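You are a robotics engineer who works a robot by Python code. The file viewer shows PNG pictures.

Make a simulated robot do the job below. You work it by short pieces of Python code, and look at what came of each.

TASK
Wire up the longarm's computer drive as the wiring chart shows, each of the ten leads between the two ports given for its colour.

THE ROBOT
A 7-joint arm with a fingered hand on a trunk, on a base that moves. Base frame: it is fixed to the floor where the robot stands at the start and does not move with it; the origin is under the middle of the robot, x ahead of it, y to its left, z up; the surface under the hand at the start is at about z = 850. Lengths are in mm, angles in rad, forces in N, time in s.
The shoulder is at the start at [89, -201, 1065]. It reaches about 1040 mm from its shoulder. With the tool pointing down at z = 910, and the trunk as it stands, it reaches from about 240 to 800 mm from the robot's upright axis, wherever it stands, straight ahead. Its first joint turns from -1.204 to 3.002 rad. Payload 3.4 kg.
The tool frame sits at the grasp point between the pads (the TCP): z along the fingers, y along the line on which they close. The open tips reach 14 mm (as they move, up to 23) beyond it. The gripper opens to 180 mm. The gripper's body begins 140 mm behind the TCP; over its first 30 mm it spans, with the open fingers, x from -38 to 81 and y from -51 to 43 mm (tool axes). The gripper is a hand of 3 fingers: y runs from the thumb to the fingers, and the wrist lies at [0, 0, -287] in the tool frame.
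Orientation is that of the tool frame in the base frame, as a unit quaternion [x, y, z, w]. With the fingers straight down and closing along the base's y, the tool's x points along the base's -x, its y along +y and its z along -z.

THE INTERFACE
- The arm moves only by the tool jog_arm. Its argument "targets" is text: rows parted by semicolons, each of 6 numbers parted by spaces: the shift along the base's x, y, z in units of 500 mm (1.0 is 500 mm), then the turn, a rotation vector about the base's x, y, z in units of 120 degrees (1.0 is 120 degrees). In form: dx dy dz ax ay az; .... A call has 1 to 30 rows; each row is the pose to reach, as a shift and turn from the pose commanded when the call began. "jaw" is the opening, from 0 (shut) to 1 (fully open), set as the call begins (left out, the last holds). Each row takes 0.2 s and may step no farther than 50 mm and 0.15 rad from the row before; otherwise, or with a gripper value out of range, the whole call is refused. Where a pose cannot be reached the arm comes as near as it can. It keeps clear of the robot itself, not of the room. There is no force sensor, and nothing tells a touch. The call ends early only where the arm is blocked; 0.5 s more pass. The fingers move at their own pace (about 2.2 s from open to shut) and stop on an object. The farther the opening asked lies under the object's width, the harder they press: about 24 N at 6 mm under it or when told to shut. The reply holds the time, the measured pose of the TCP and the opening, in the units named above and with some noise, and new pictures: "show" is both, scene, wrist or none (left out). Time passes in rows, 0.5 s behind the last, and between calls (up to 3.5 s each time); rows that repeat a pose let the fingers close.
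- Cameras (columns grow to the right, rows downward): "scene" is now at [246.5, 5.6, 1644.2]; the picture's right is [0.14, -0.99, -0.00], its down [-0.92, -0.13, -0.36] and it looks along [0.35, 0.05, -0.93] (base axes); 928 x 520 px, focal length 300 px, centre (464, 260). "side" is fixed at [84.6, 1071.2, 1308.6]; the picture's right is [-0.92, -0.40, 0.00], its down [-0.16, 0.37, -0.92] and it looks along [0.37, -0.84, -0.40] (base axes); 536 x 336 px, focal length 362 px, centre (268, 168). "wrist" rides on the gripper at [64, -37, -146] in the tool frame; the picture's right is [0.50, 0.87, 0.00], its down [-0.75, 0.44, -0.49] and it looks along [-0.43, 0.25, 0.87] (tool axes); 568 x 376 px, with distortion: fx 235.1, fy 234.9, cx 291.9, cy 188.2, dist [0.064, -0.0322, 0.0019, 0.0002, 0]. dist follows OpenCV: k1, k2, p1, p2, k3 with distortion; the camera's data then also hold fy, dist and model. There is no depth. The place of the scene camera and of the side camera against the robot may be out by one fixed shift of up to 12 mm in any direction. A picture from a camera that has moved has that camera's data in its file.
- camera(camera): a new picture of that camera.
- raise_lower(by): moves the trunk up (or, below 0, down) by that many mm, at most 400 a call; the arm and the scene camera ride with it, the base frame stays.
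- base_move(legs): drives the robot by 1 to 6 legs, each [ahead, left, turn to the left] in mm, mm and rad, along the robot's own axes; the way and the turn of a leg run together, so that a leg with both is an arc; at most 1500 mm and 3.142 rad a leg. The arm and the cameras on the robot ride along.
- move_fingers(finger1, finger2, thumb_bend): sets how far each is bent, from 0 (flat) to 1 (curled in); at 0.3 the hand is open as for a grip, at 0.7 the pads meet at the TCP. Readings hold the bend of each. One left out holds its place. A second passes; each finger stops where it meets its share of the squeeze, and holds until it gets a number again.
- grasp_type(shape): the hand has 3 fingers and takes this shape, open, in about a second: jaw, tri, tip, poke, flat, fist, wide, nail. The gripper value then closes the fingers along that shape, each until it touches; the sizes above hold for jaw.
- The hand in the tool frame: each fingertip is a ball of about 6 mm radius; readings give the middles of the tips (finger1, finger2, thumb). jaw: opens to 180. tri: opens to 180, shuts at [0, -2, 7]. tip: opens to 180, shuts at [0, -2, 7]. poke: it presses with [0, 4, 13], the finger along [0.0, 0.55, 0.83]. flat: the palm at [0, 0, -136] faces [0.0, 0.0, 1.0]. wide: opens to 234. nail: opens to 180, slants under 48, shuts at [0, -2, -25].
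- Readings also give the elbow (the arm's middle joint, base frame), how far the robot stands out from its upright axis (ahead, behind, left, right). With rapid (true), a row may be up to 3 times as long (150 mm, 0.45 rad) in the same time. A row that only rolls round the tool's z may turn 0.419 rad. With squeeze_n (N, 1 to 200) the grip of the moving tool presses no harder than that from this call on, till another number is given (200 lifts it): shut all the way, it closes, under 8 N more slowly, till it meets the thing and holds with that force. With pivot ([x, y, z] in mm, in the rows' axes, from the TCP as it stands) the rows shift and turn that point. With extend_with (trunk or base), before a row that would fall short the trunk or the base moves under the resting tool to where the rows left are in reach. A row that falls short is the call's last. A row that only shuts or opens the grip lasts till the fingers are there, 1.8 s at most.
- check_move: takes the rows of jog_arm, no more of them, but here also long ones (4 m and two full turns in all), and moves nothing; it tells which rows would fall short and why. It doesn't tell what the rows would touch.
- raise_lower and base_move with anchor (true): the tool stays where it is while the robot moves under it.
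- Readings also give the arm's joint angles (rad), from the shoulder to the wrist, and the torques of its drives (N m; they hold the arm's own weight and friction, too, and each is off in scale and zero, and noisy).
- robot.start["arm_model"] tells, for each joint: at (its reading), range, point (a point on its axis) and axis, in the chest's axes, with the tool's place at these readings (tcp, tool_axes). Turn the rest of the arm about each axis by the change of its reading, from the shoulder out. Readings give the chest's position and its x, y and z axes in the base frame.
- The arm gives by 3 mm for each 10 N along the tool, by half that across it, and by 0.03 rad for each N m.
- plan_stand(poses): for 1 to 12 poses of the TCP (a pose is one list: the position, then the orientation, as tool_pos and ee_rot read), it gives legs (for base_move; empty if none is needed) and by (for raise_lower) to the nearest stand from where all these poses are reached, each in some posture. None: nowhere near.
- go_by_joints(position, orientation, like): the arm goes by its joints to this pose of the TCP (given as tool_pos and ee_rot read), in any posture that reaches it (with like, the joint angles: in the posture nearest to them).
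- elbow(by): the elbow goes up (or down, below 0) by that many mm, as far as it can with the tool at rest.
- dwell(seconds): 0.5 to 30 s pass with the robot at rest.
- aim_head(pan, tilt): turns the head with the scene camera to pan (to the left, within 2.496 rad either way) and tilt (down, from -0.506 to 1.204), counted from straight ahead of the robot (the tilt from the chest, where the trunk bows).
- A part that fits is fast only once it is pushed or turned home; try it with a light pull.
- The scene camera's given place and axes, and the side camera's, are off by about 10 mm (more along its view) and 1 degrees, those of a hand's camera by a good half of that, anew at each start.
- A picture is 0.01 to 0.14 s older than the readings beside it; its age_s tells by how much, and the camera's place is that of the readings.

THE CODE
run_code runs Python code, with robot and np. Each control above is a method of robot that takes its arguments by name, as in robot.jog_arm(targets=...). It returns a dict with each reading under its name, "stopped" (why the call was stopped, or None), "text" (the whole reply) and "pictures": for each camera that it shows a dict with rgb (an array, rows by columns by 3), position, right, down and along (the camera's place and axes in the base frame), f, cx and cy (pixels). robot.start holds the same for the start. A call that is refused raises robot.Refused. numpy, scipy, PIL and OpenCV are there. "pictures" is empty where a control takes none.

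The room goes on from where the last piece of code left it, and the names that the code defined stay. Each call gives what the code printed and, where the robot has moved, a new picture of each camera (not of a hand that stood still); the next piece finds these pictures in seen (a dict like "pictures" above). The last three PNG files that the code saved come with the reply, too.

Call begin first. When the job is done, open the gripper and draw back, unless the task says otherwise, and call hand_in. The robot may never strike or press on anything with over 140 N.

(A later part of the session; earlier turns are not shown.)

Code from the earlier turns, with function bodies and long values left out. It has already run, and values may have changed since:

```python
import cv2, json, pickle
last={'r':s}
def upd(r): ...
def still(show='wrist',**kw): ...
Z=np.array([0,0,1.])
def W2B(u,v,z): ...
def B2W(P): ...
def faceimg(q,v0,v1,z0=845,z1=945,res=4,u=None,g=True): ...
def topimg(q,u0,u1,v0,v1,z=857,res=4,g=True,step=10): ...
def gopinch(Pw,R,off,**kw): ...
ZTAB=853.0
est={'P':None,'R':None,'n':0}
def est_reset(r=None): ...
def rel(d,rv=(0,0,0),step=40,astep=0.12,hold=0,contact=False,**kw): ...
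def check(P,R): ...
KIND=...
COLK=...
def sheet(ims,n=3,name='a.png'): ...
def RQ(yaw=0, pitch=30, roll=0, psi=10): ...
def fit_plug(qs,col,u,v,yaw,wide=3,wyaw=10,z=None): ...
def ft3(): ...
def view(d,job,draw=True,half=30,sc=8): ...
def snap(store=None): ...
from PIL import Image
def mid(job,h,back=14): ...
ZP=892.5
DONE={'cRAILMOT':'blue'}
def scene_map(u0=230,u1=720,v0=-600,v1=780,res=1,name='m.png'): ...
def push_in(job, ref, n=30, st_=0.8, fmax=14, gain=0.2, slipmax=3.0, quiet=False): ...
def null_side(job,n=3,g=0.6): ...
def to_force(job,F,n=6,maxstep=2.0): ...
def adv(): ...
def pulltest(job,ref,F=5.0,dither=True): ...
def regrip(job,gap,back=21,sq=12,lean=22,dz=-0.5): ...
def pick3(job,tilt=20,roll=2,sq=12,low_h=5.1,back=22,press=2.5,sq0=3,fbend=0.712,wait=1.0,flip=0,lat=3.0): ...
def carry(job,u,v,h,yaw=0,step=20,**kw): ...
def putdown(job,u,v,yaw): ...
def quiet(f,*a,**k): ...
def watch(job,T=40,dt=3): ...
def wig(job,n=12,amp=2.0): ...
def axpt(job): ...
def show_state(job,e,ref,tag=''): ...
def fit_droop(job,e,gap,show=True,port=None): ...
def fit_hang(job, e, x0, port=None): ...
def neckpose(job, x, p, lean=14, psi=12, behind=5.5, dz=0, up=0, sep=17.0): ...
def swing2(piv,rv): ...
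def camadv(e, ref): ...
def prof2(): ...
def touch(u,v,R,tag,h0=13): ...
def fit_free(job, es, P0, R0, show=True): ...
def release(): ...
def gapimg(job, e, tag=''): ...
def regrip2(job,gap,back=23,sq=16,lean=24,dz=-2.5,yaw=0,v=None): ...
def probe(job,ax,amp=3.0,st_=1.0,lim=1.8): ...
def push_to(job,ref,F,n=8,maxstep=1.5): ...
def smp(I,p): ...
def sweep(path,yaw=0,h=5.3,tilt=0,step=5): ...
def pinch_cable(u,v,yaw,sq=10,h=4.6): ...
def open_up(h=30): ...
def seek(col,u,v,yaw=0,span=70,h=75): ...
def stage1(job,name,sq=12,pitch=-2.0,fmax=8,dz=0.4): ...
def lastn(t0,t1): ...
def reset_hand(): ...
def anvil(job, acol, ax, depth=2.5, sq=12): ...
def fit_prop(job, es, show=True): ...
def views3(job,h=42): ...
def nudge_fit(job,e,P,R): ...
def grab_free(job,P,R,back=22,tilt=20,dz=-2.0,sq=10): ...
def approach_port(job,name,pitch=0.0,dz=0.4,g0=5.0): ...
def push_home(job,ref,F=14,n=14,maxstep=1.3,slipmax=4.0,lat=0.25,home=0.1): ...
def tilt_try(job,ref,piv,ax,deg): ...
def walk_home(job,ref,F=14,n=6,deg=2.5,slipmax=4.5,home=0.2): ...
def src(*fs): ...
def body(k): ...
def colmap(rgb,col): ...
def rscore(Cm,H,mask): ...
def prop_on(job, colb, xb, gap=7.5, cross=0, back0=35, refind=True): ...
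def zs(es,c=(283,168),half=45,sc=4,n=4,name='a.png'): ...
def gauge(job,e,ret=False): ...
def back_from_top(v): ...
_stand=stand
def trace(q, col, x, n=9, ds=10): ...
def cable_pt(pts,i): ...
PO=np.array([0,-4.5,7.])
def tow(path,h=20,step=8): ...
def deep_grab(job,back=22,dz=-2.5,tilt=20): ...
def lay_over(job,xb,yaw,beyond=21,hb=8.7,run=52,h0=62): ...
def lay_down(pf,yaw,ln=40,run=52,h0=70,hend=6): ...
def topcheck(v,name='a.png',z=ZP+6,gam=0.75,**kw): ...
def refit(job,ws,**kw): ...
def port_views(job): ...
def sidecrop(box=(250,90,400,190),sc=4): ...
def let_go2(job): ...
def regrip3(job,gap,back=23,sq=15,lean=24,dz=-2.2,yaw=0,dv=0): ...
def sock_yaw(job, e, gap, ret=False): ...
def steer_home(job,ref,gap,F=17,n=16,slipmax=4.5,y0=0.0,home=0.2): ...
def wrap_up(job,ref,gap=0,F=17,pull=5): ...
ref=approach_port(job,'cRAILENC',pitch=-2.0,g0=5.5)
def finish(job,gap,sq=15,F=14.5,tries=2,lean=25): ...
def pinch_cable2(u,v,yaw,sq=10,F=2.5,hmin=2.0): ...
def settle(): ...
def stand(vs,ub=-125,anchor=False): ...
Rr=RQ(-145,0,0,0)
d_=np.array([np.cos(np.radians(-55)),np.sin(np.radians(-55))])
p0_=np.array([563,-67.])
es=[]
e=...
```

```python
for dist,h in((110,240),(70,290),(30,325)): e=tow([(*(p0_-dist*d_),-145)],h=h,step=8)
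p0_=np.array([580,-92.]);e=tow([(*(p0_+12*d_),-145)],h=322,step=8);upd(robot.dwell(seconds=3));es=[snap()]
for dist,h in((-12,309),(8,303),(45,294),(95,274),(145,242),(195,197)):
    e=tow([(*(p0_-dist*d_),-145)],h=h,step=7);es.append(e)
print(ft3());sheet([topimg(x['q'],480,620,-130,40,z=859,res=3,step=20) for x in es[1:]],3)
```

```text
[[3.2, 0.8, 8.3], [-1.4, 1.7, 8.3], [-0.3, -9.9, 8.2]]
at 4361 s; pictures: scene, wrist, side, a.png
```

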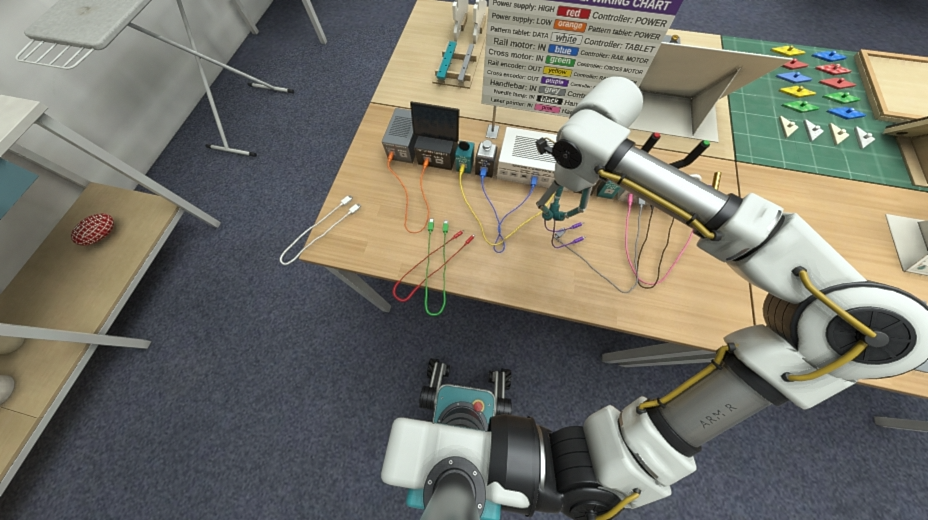

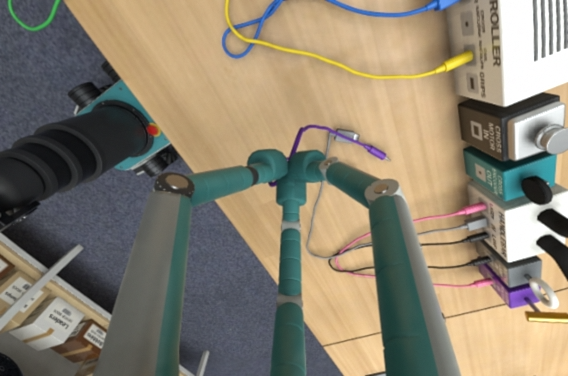

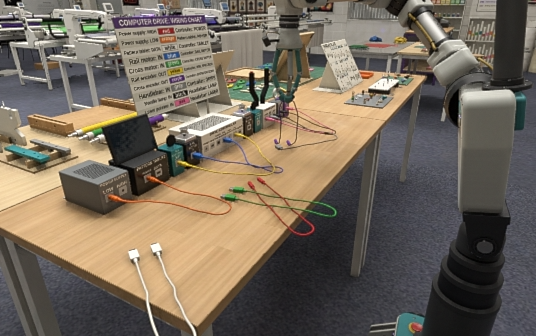

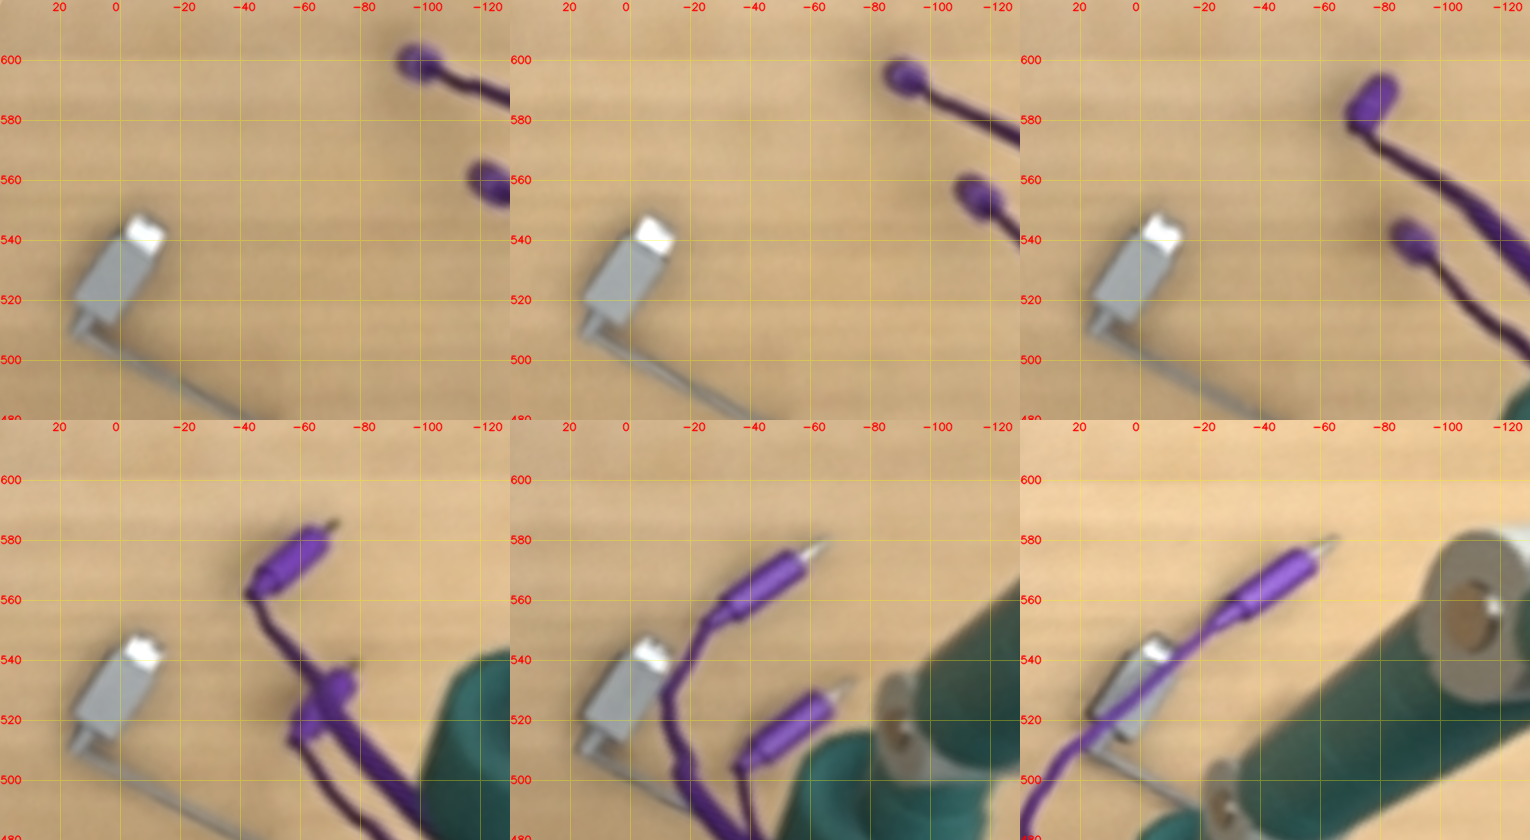

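```python
es=[]
for dist,h in((240,150),(278,100),(305,55),(318,28)):
    e=tow([(*(p0_-dist*d_),-145)],h=h,step=7);es.append(e)
print(ft3());sheet([topimg(x['q'],480,620,-110,60,z=859,res=3,step=20) for x in es],2);scene_map(u0=300,v0=-300,v1=400,res=2)
```

```text
[[3.2, 0.8, 8.3], [-1.4, 1.7, 8.3], [-0.3, -9.9, 8.2]]
at 4371 s; pictures: scene, wrist, side, a.png, m.png
```

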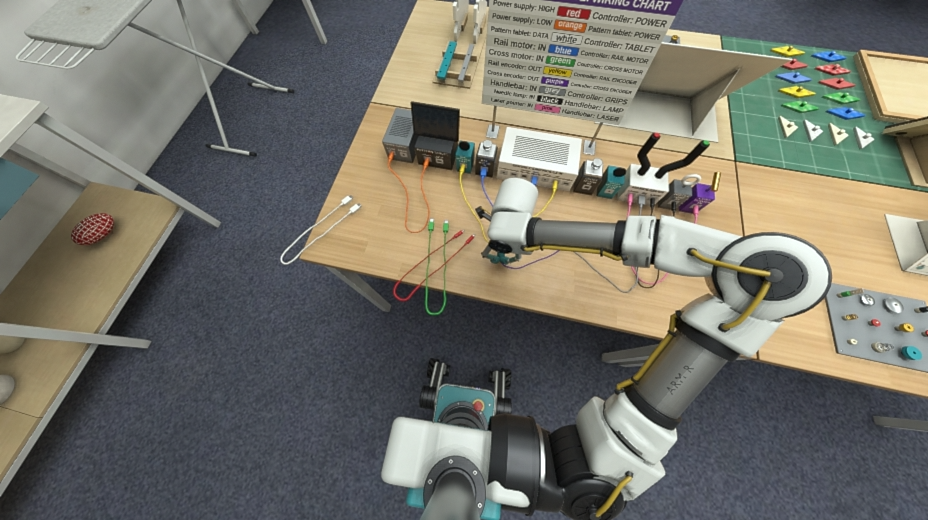

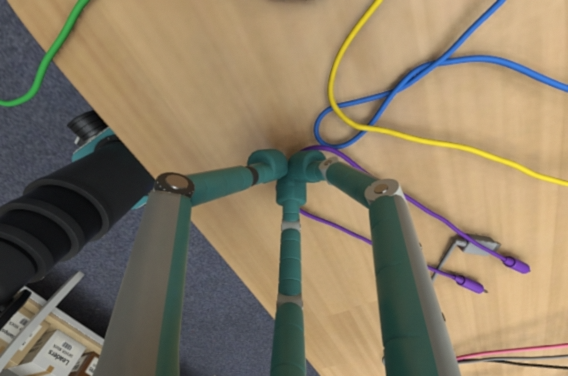

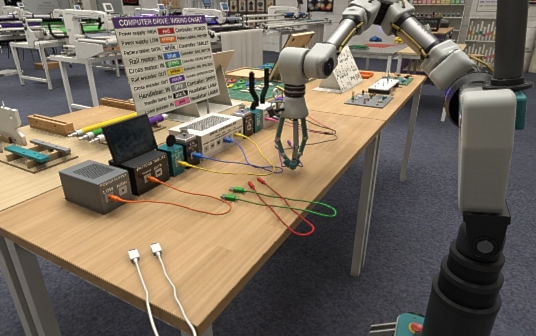

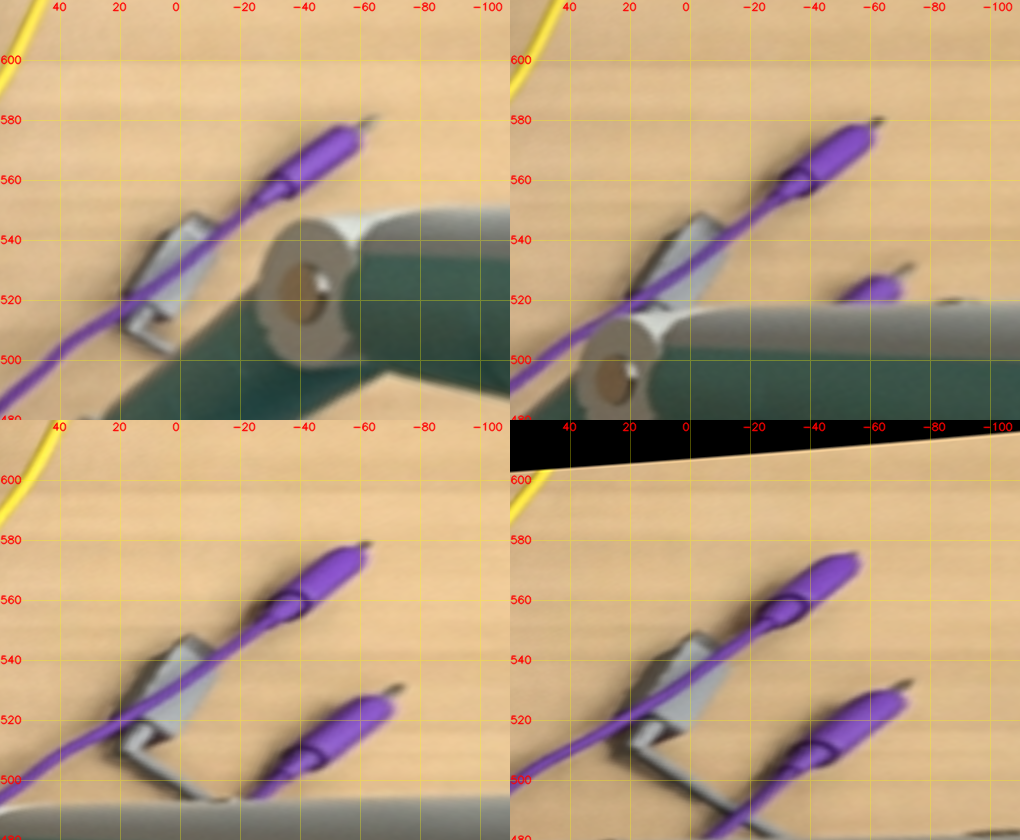

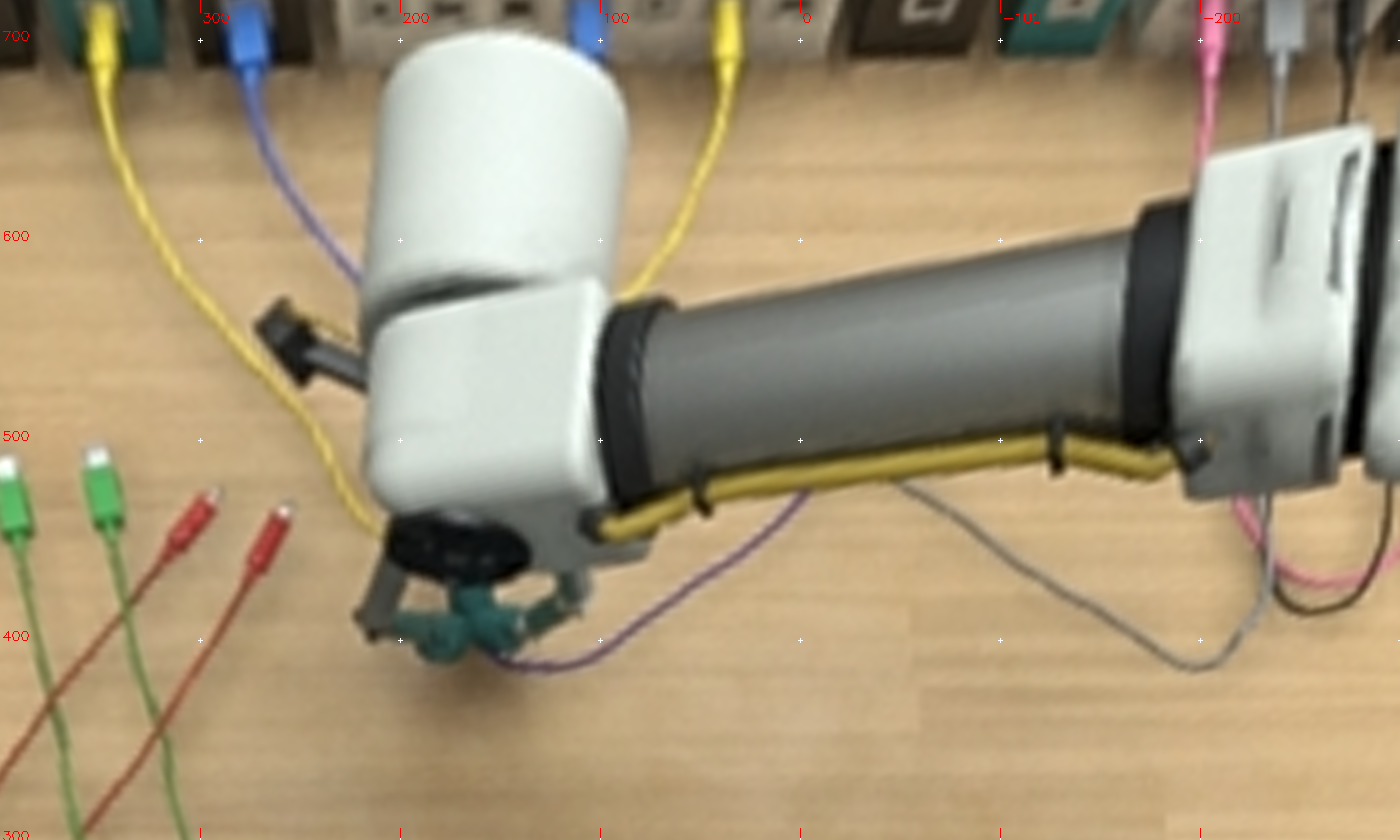

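```python
e=tow([(*(p0_-323*d_),-145)],h=12,step=5);e=tow([(*(p0_-323*d_),-145)],h=7,step=3);open_up(40)
job=dict(col='purple',k=KIND[COLK['purple']],x=np.array([563,-41,-54.]));print(job['k'])
gopinch(W2B(480,70,ZTAB+70),RQ(-90,5,0,0),PO,step=30)
gopinch(mid(job,45,14),RQ(-54,15,0,0),np.array([-3,-6,7.]),step=30);e=snap()
x,PR,s=fit_plug([e['q']],job['col'],*job['x'],wide=10,wyaw=20,z=ZTAB+8.5);print('lies at',np.round(x,1),round(s,2));job['x']=x
es=views3(job);P,R=fit_prop(job,es,show=True);print((P+R.apply([-21.5,0,0]))[2]-ZTAB)
```

```text
{'round': True, 'L': 27.3, 'w': 11.2, 'h': 11.2, 'Lt': 13.0, 'wt': 3.5, 'ht': 3.5, 'ch': 0.9}
lies at [562.8 -38.6 -57.1] 0.78
front [570.  -50.6 859.1] pitch -10.9 yaw -54.8 score 7.27; axis at the grip 10.3 over the table
10.206011501084731
at 4392 s; pictures: scene, wrist, side, a.png
```

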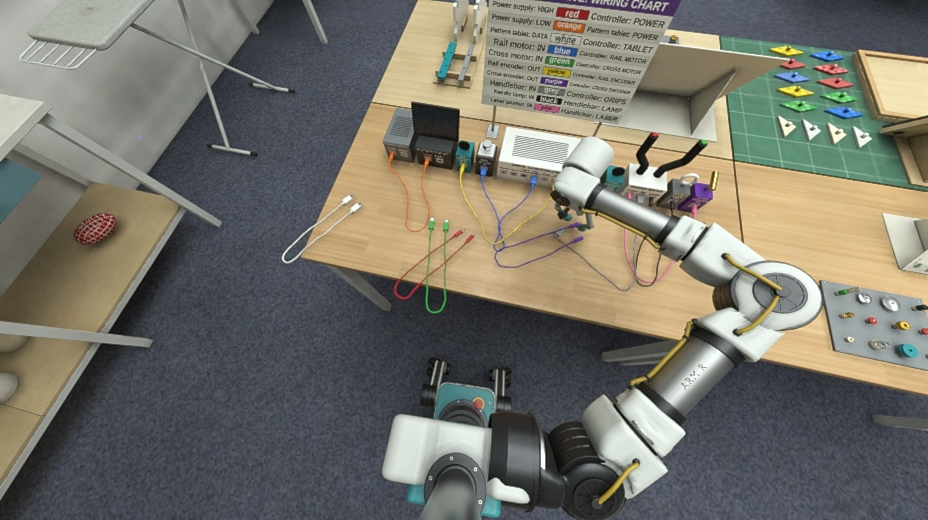

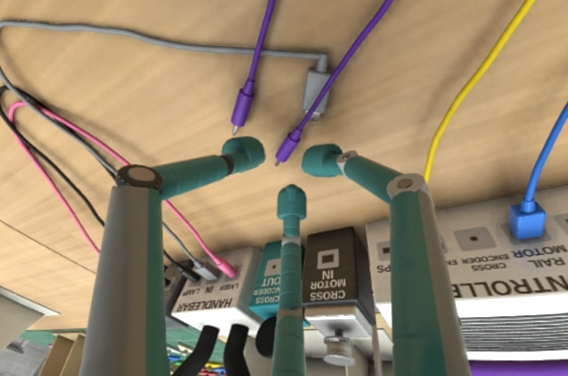

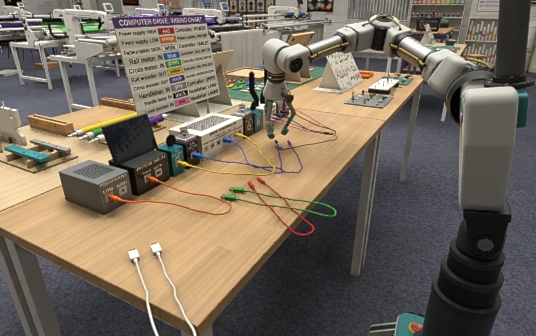

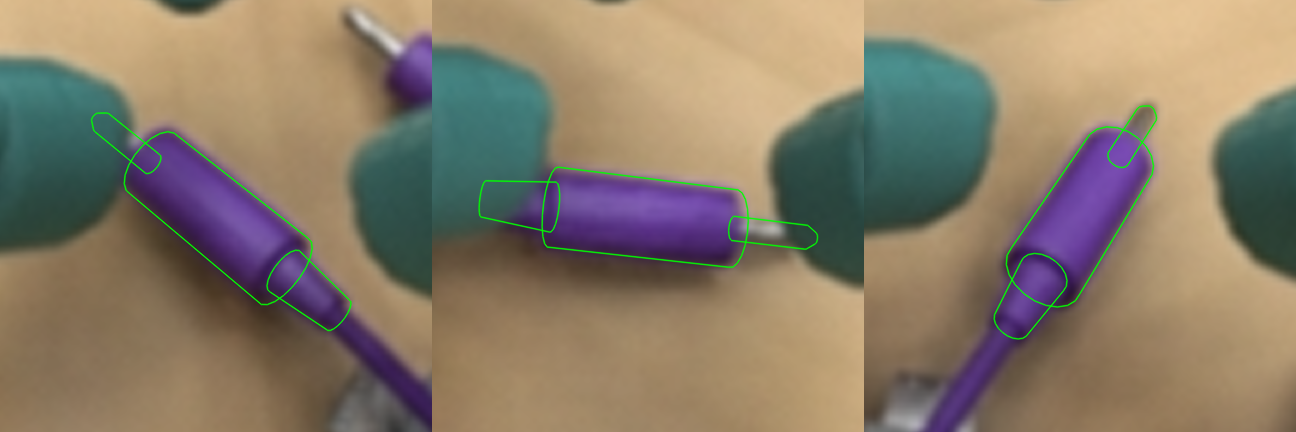

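```python
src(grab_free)
g=grab_free(job,P,R,back=21.5,dz=-2.4,tilt=20)
rel(Z*8,step=3,contact=True);e=snap();g.append(e);refit(job,[e['w'],snap()['w']],spitch=1.0,sdepth=0.5);job['ref0']=e
sheet([view(x,job) for x in (g[0],g[2],g[3])],3)
```

```text
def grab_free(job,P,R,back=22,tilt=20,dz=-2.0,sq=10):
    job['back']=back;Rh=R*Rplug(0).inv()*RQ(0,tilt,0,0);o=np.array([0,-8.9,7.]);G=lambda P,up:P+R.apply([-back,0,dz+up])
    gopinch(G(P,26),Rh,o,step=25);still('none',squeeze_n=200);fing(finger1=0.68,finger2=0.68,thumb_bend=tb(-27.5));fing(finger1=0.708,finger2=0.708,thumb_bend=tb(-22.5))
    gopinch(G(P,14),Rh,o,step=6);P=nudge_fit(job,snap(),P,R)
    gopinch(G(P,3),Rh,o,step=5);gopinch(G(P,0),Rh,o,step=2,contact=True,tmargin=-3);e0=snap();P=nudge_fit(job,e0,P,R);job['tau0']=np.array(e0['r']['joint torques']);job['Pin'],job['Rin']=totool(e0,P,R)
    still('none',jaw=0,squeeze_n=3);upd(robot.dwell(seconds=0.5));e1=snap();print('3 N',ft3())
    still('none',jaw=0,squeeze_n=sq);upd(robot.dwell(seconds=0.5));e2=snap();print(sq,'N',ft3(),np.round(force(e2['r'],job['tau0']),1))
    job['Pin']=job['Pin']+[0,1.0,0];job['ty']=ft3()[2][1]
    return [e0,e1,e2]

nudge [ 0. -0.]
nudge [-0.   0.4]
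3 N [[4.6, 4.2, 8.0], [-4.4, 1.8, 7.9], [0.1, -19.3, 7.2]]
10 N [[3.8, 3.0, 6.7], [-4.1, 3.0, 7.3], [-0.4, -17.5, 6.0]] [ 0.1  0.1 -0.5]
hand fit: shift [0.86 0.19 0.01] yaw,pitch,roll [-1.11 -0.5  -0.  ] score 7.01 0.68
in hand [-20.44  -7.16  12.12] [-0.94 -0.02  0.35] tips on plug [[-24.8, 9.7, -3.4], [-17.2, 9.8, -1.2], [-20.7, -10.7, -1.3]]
at 4403 s; pictures: scene, wrist, side, a.png
```

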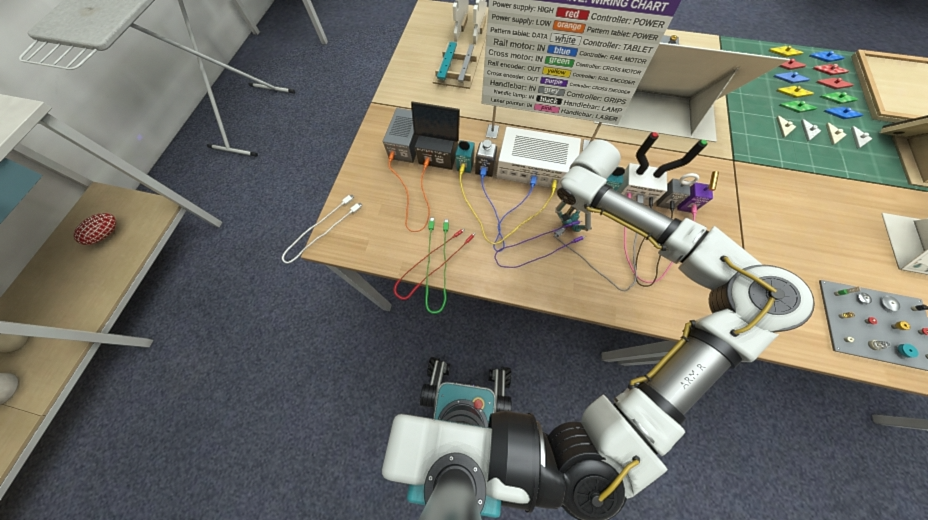

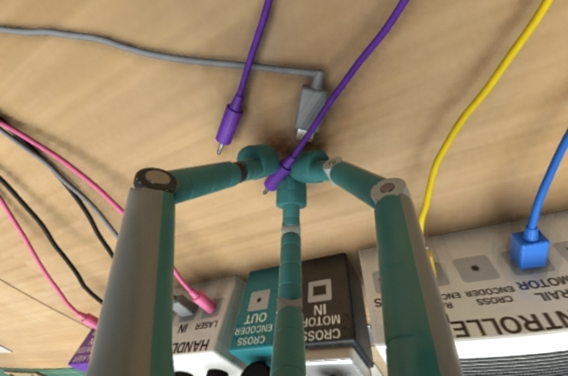

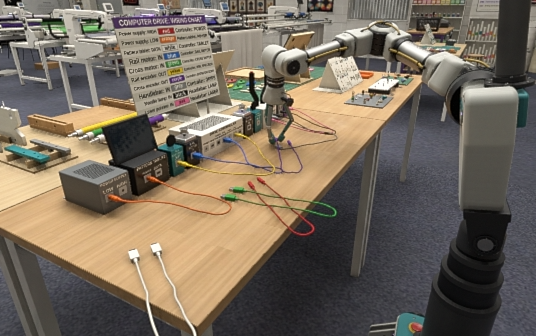

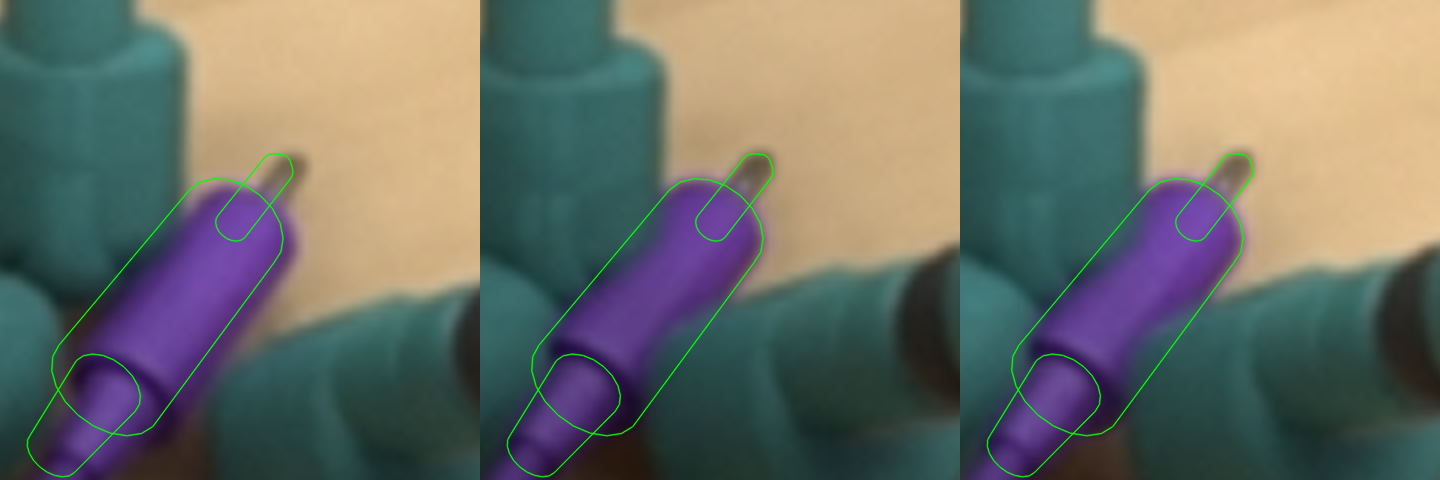

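```python
e=carry(job,585,-35,45,yaw=-45,step=10,pitch=-5)
e=carry(job,615,30,52,yaw=-22,step=12,pitch=-2)
e=carry(job,632,76,46,yaw=0,step=12,pitch=-2)
ref=approach_port(job,'cCROSSENC',pitch=-2,g0=5.5);print(ft3());sheet([view(ref,job),faceimg(ref['q'],20,140,860,935,res=6)],2)
```

```text
at [585. -35. 898.] held 0.65 [-0.01  0.19  0.99]
at [615.  30. 905.] held 0.65 [-0.14  0.37  0.97]
at [632.  76. 899.] held 0.66 [-0.15  0.21  0.96]
at [646.  78. 893.] held 0.66 [-0.17  0.09  0.95]
18 hole [ 77.62 891.82   0.98]
11 hole [ 78.43 891.8    0.98]
hand fit: shift [-0.2   0.05  0.07] yaw,pitch,roll [-0.52 -0.34  0.  ] score 6.23 0.67
in hand [-20.54  -7.49  12.26] [-0.93 -0.03  0.36] tips on plug [[-25.0, 9.8, -3.5], [-17.4, 10.0, -1.2], [-20.8, -10.6, -1.3]]
[[3.8, 3.0, 6.7], [-4.1, 3.0, 7.3], [-0.4, -17.5, 6.0]]
Traceback (most recent call last):
  File "code370", line 4, in <module>
    ref=approach_port(job,'cCROSSENC',pitch=-2,g0=5.5);print(ft3());sheet([view(ref,job),faceimg(ref['q'],20,140,860,935,res=6)],2)
                                                                    ~~~~~^^^^^^^^^^^^^^^^^^^^^^^^^^^^^^^^^^^^^^^^^^^^^^^^^^^^^^^^^^
  File "code24", line 79, in sheet
    Image.fromarray(np.vstack([np.hstack(ims[i:i+n]) for i in range(0,len(ims),n)])).save(name)
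                               ~~~~~~~~~^^^^^^^^^^^^
ValueError: all the input array dimensions except for the concatenation axis must match exactly, but along dimension 0, the array at index 0 has size 480 and the array at index 1 has size 450
at 4414 s; pictures: scene, wrist, side
```

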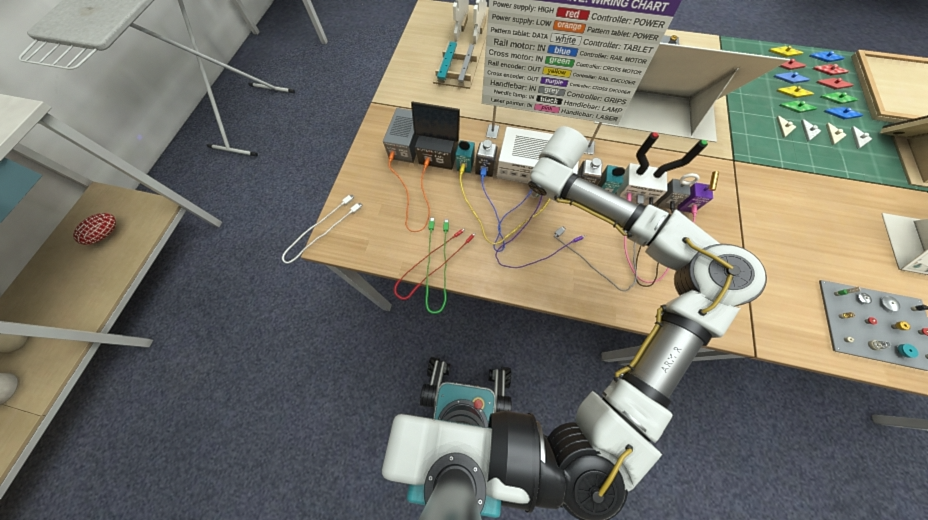

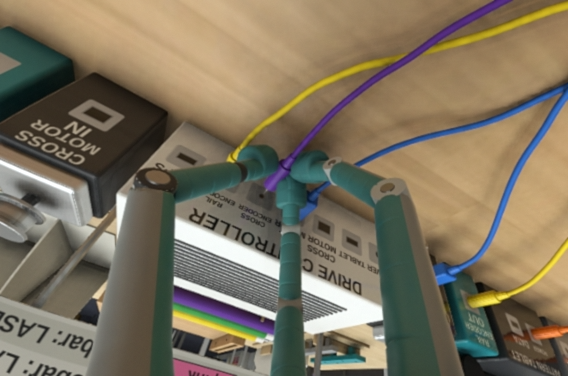

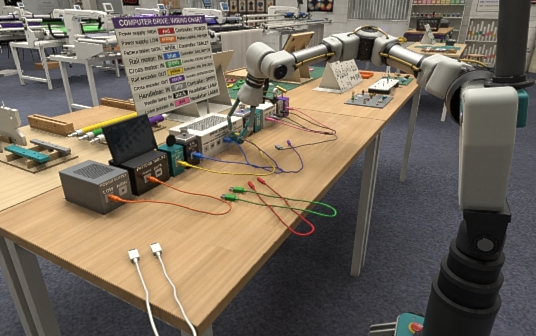

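```python
def sheet(ims,n=3,name='a.png'):
    H=max(i.shape[0] for i in ims);Wd=max(i.shape[1] for i in ims);out=[]
    for i in ims:
        z=np.zeros((H,Wd,3),np.uint8);z[:i.shape[0],:i.shape[1]]=i;out.append(z)
    n=min(n,len(out))
    while len(out)%n: out.append(np.zeros((H,Wd,3),np.uint8))
    im=np.vstack([np.hstack(out[i:i+n]) for i in range(0,len(out),n)])
    if im.shape[1]>1900: im=cv2.resize(im,(1900,int(im.shape[0]*1900/im.shape[1])),interpolation=cv2.INTER_AREA)
    Image.fromarray(im).save(name)
seq=push_in(job,ref,n=26,st_=1,fmax=8,gain=.15,slipmax=2);print(gauge(job,seq[-1]));sheet([view(x,job) for x in (ref,seq[len(seq)//2],seq[-1])],3)
```

```text
cmd -4.6 depth -4.7 slip 0.0 (1.00) F [-0.5 -0.1  0.7] v,z [-0.1  0.4]
cmd -3.6 depth -3.8 slip 0.0 (1.00) F [-0.5 -0.   0.7] v,z [-0.1  0.4]
cmd -2.6 depth -2.8 slip 0.0 (1.00) F [-0.5  0.   0.5] v,z [-0.1  0.4]
cmd -1.6 depth -1.8 slip 0.1 (1.00) F [-0.6 -0.   0.7] v,z [-0.1  0.4]
cmd -0.6 depth -1.1 slip 0.1 (1.00) F [-1.2 -0.1  1.1] v,z [-0.1  0.5]
cmd 0.4 depth 0.0 slip 0.2 (0.99) F [-0.7 -0.   0.4] v,z [-0.1  0.5]
cmd 1.4 depth 0.4 slip 0.3 (0.99) F [-2.1  0.1  1. ] v,z [-0.1  0.6]
cmd 2.4 depth 1.2 slip 0.4 (0.99) F [-2.6  0.   0.7] v,z [-0.1  0.6]
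cmd 3.4 depth 1.8 slip 0.5 (0.99) F [-3.4  0.1  0.5] v,z [-0.1  0.7]
cmd 4.4 depth 1.9 slip 0.8 (0.98) F [-4.9  0.2  0.9] v,z [-0.1  0.7]
cmd 5.4 depth 2.8 slip 0.9 (0.98) F [-5.2  0.   0.3] v,z [-0.1  0.7]
cmd 6.4 depth 4.2 slip 0.8 (0.97) F [-4.1  0.   0.7] v,z [-0.1  0.7]
cmd 7.4 depth 5.0 slip 0.9 (0.97) F [-4.6 -0.1  0.7] v,z [-0.1  0.7]
cmd 8.4 depth 5.5 slip 1.1 (0.97) F [-5.4 -0.   0.3] v,z [-0.1  0.7]
cmd 9.4 depth 5.9 slip 1.3 (0.96) F [-6.7  0.1  0.4] v,z [-0.1  0.7]
cmd 10.4 depth 6.1 slip 1.5 (0.96) F [-8.4  0.1  0.8] v,z [-0.1  0.7]
end: force peak 8.4 depth 6.1
4.6
at 4427 s; pictures: scene, wrist, side, a.png
```

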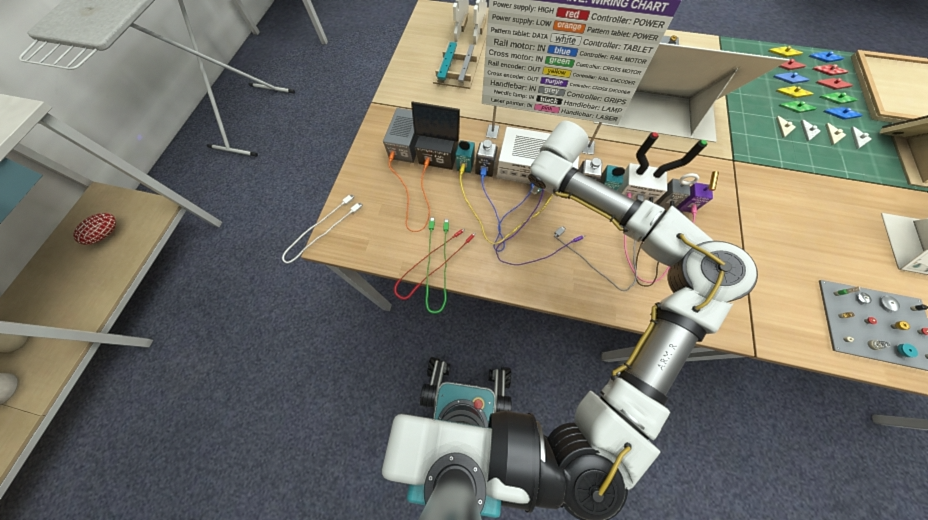

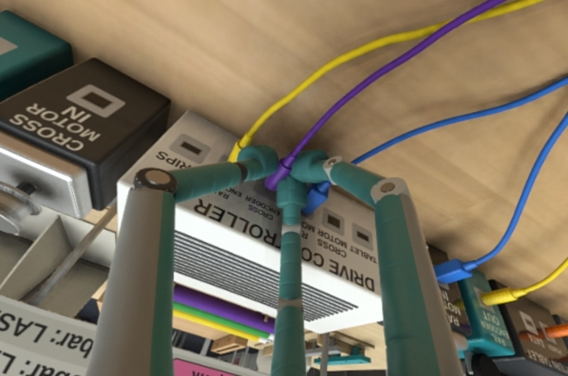

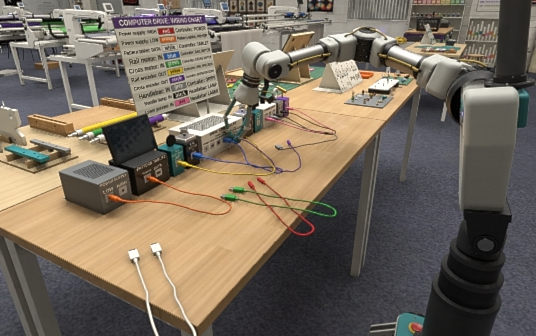

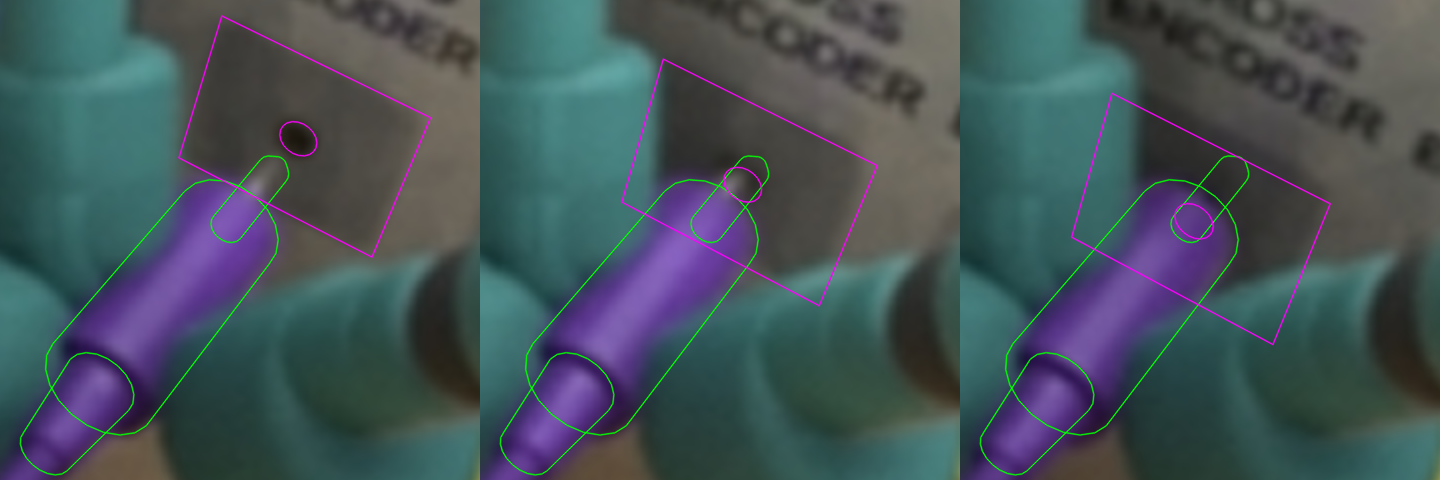

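```python
gap,why=finish(job,4.8);print(gap,why)
```

```text
regrip [666.5  78.9   0.9] [[4.1, 1.7, 6.4], [-3.7, 0.9, 6.7], [0.9, -16.7, 5.9]] [ 1.3 -0.6 -0.2]
push F [-14.6  -1.3   2.5] slip 4.4 depth 8.3 gauge 3.7 force | rock F [-11.4  -0.9   1.7] slip 4.9 depth 8.9 gauge 3.1 [0.9, -16.7, 5.9]
push F [-13.5  -1.4   2.5] slip 5.4 depth 8.9 gauge 2.9 slip | 
end: slip
regrip [669.4  79.2   0.3] [[2.8, 1.5, 7.1], [-4.7, 0.7, 6.5], [-0.2, -17.8, 5.2]] [ 3.1  0.3 -0. ]
push F [-13.7  -1.4   1.6] slip 2.3 depth 14.1 gauge 0.0 force | rock F [-14.2  -0.8   1.2] slip 3.4 depth 12.8 gauge 0.0 [-0.1, -17.1, 5.8]
push F [-14.4  -0.9   1.4] slip 3.4 depth 12.7 gauge 0.2 force | rock F [-9.7 -1.5  1.3] slip 3.0 depth 14.7 gauge 0.0 [0.0, -18.3, 6.5]
end: home
[-0.37 -2.44  1.01]
pull (N, moved mm): [(3.6, 0.0), (4.0, -0.3), (5.3, 0.1)]
gap after the pull -0.2
0.0 home
at 4492 s; pictures: scene, wrist, side, b.png
```

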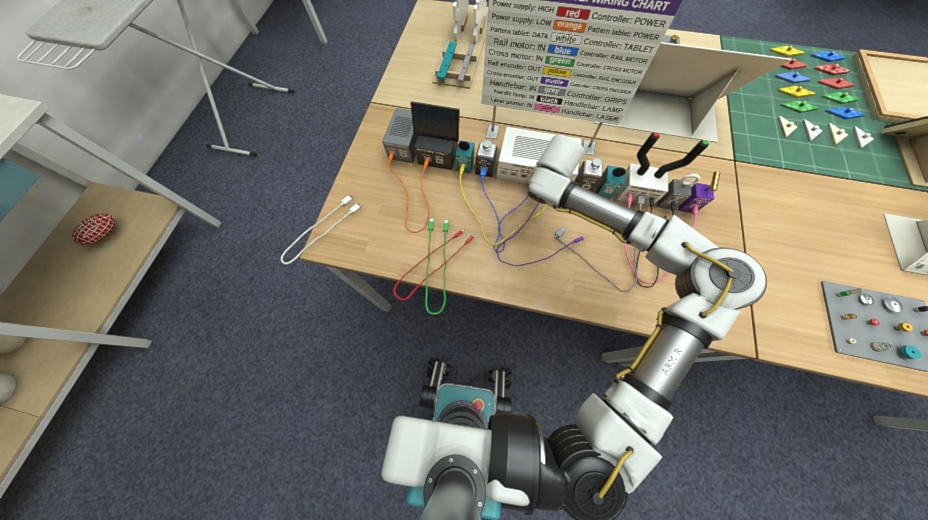

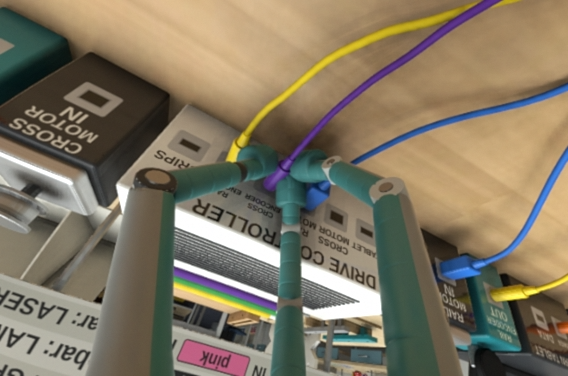

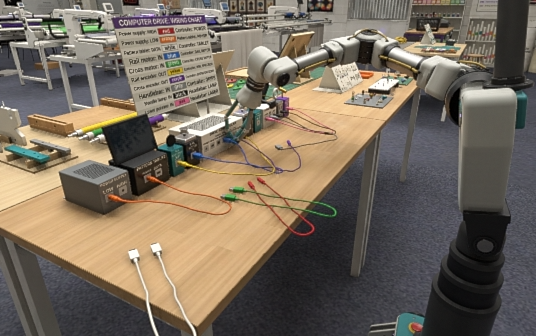

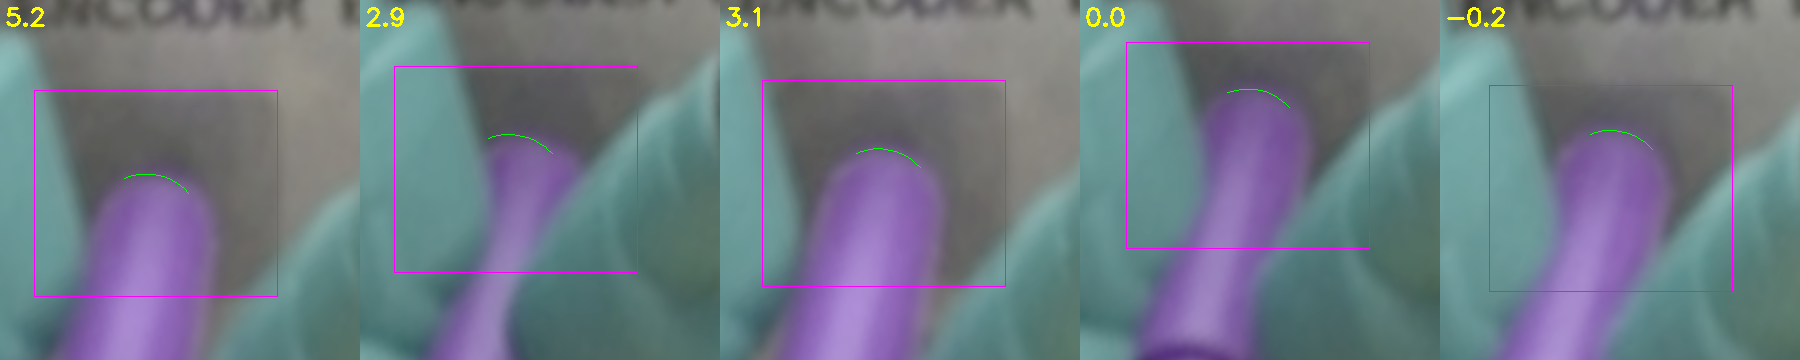

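```python
release();print(DONE);im=topcheck(78,z=ZP+1,w=100,res=10)
```

```text
{'cRAILMOT': 'blue', 'rmotIN': 'blue', 'rencOUT': 'yellow', 'tabPOWER': 'orange', 'psLOW': 'orange', 'laserIN': 'pink', 'hbLASER': 'pink', 'hbLAMP': 'black', 'lampIN': 'black', 'hbIN': 'grey', 'cRAILENC': 'yellow'}
at 4506 s; pictures: scene, wrist, side, a.png
```

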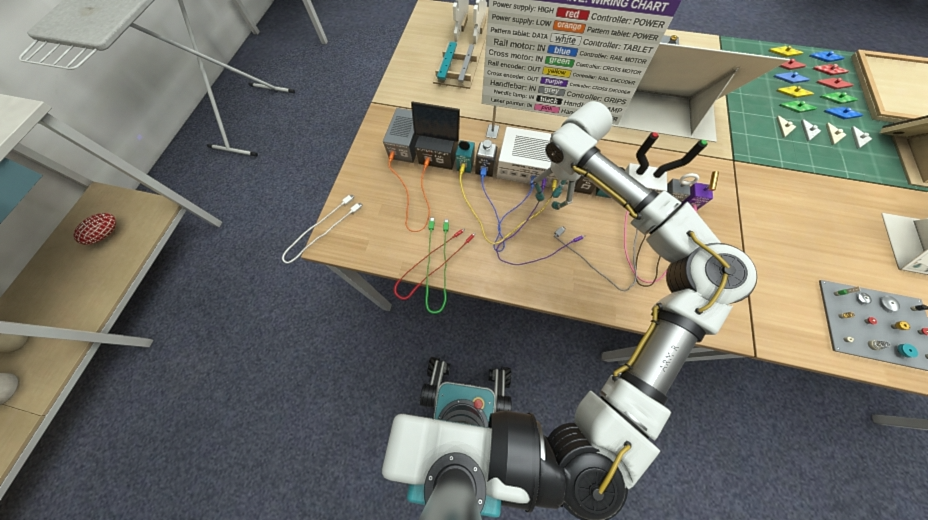

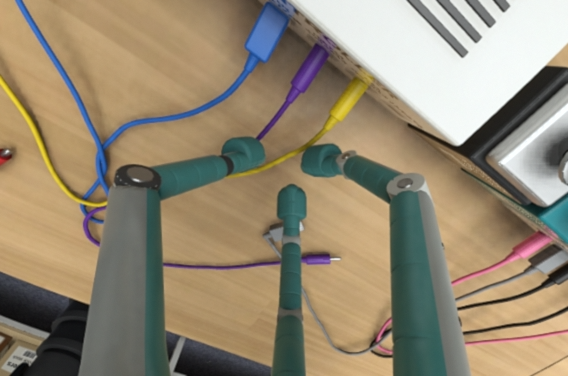

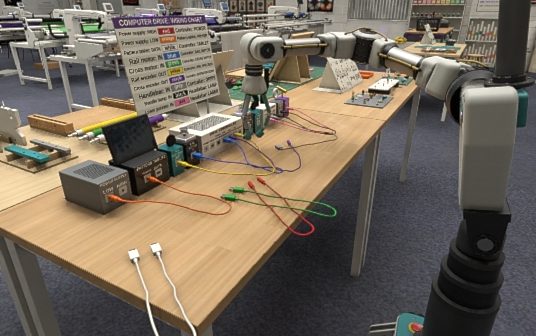

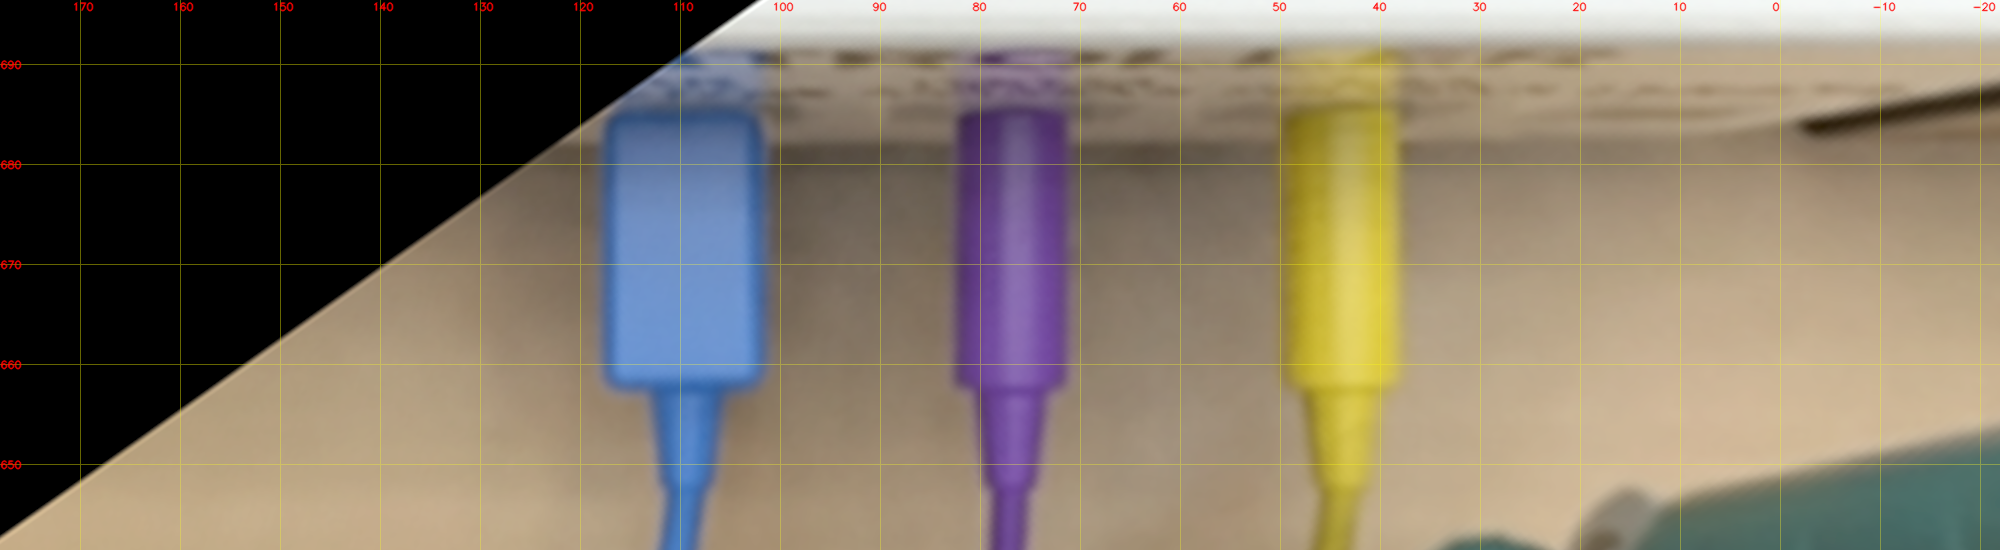

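```python
DONE['cCROSSENC']='purple';back_from_top(60)
gopinch(W2B(500,-20,ZTAB+65),RQ(-55,8,0,0),PO,step=30);e=snap()
job=dict(col='purple',k=KIND[COLK['purple']],x=np.array([516,-55,-55.]))
x,PR,s=fit_plug([e['q']],'purple',*job['x'],wide=12,wyaw=20);job['x']=x;print(np.round(x,1),s)
xg,_,s=fit_plug([e['q']],'grey',527,5,-36,wide=8,wyaw=15);print(np.round(xg,1),s)
pts=trace(e['q'],'purple',x);print(np.round(pts));Image.fromarray(topimg(e['q'],420,580,-100,90,z=856,res=5,step=10)).save('a.png')
```

```text
[519.4 -55.1 -52.8] 0.880562571952628
[522.7   6.  -19.6] 0.04630666106670086
[[505. -36.]
 [498. -29.]
 [491. -22.]
 [484. -15.]
 [477.  -8.]
 [470.  -1.]
 [462.   5.]
 [455.  12.]
 [448.  20.]
 [442.  28.]]
at 4515 s; pictures: scene, wrist, side, a.png
```

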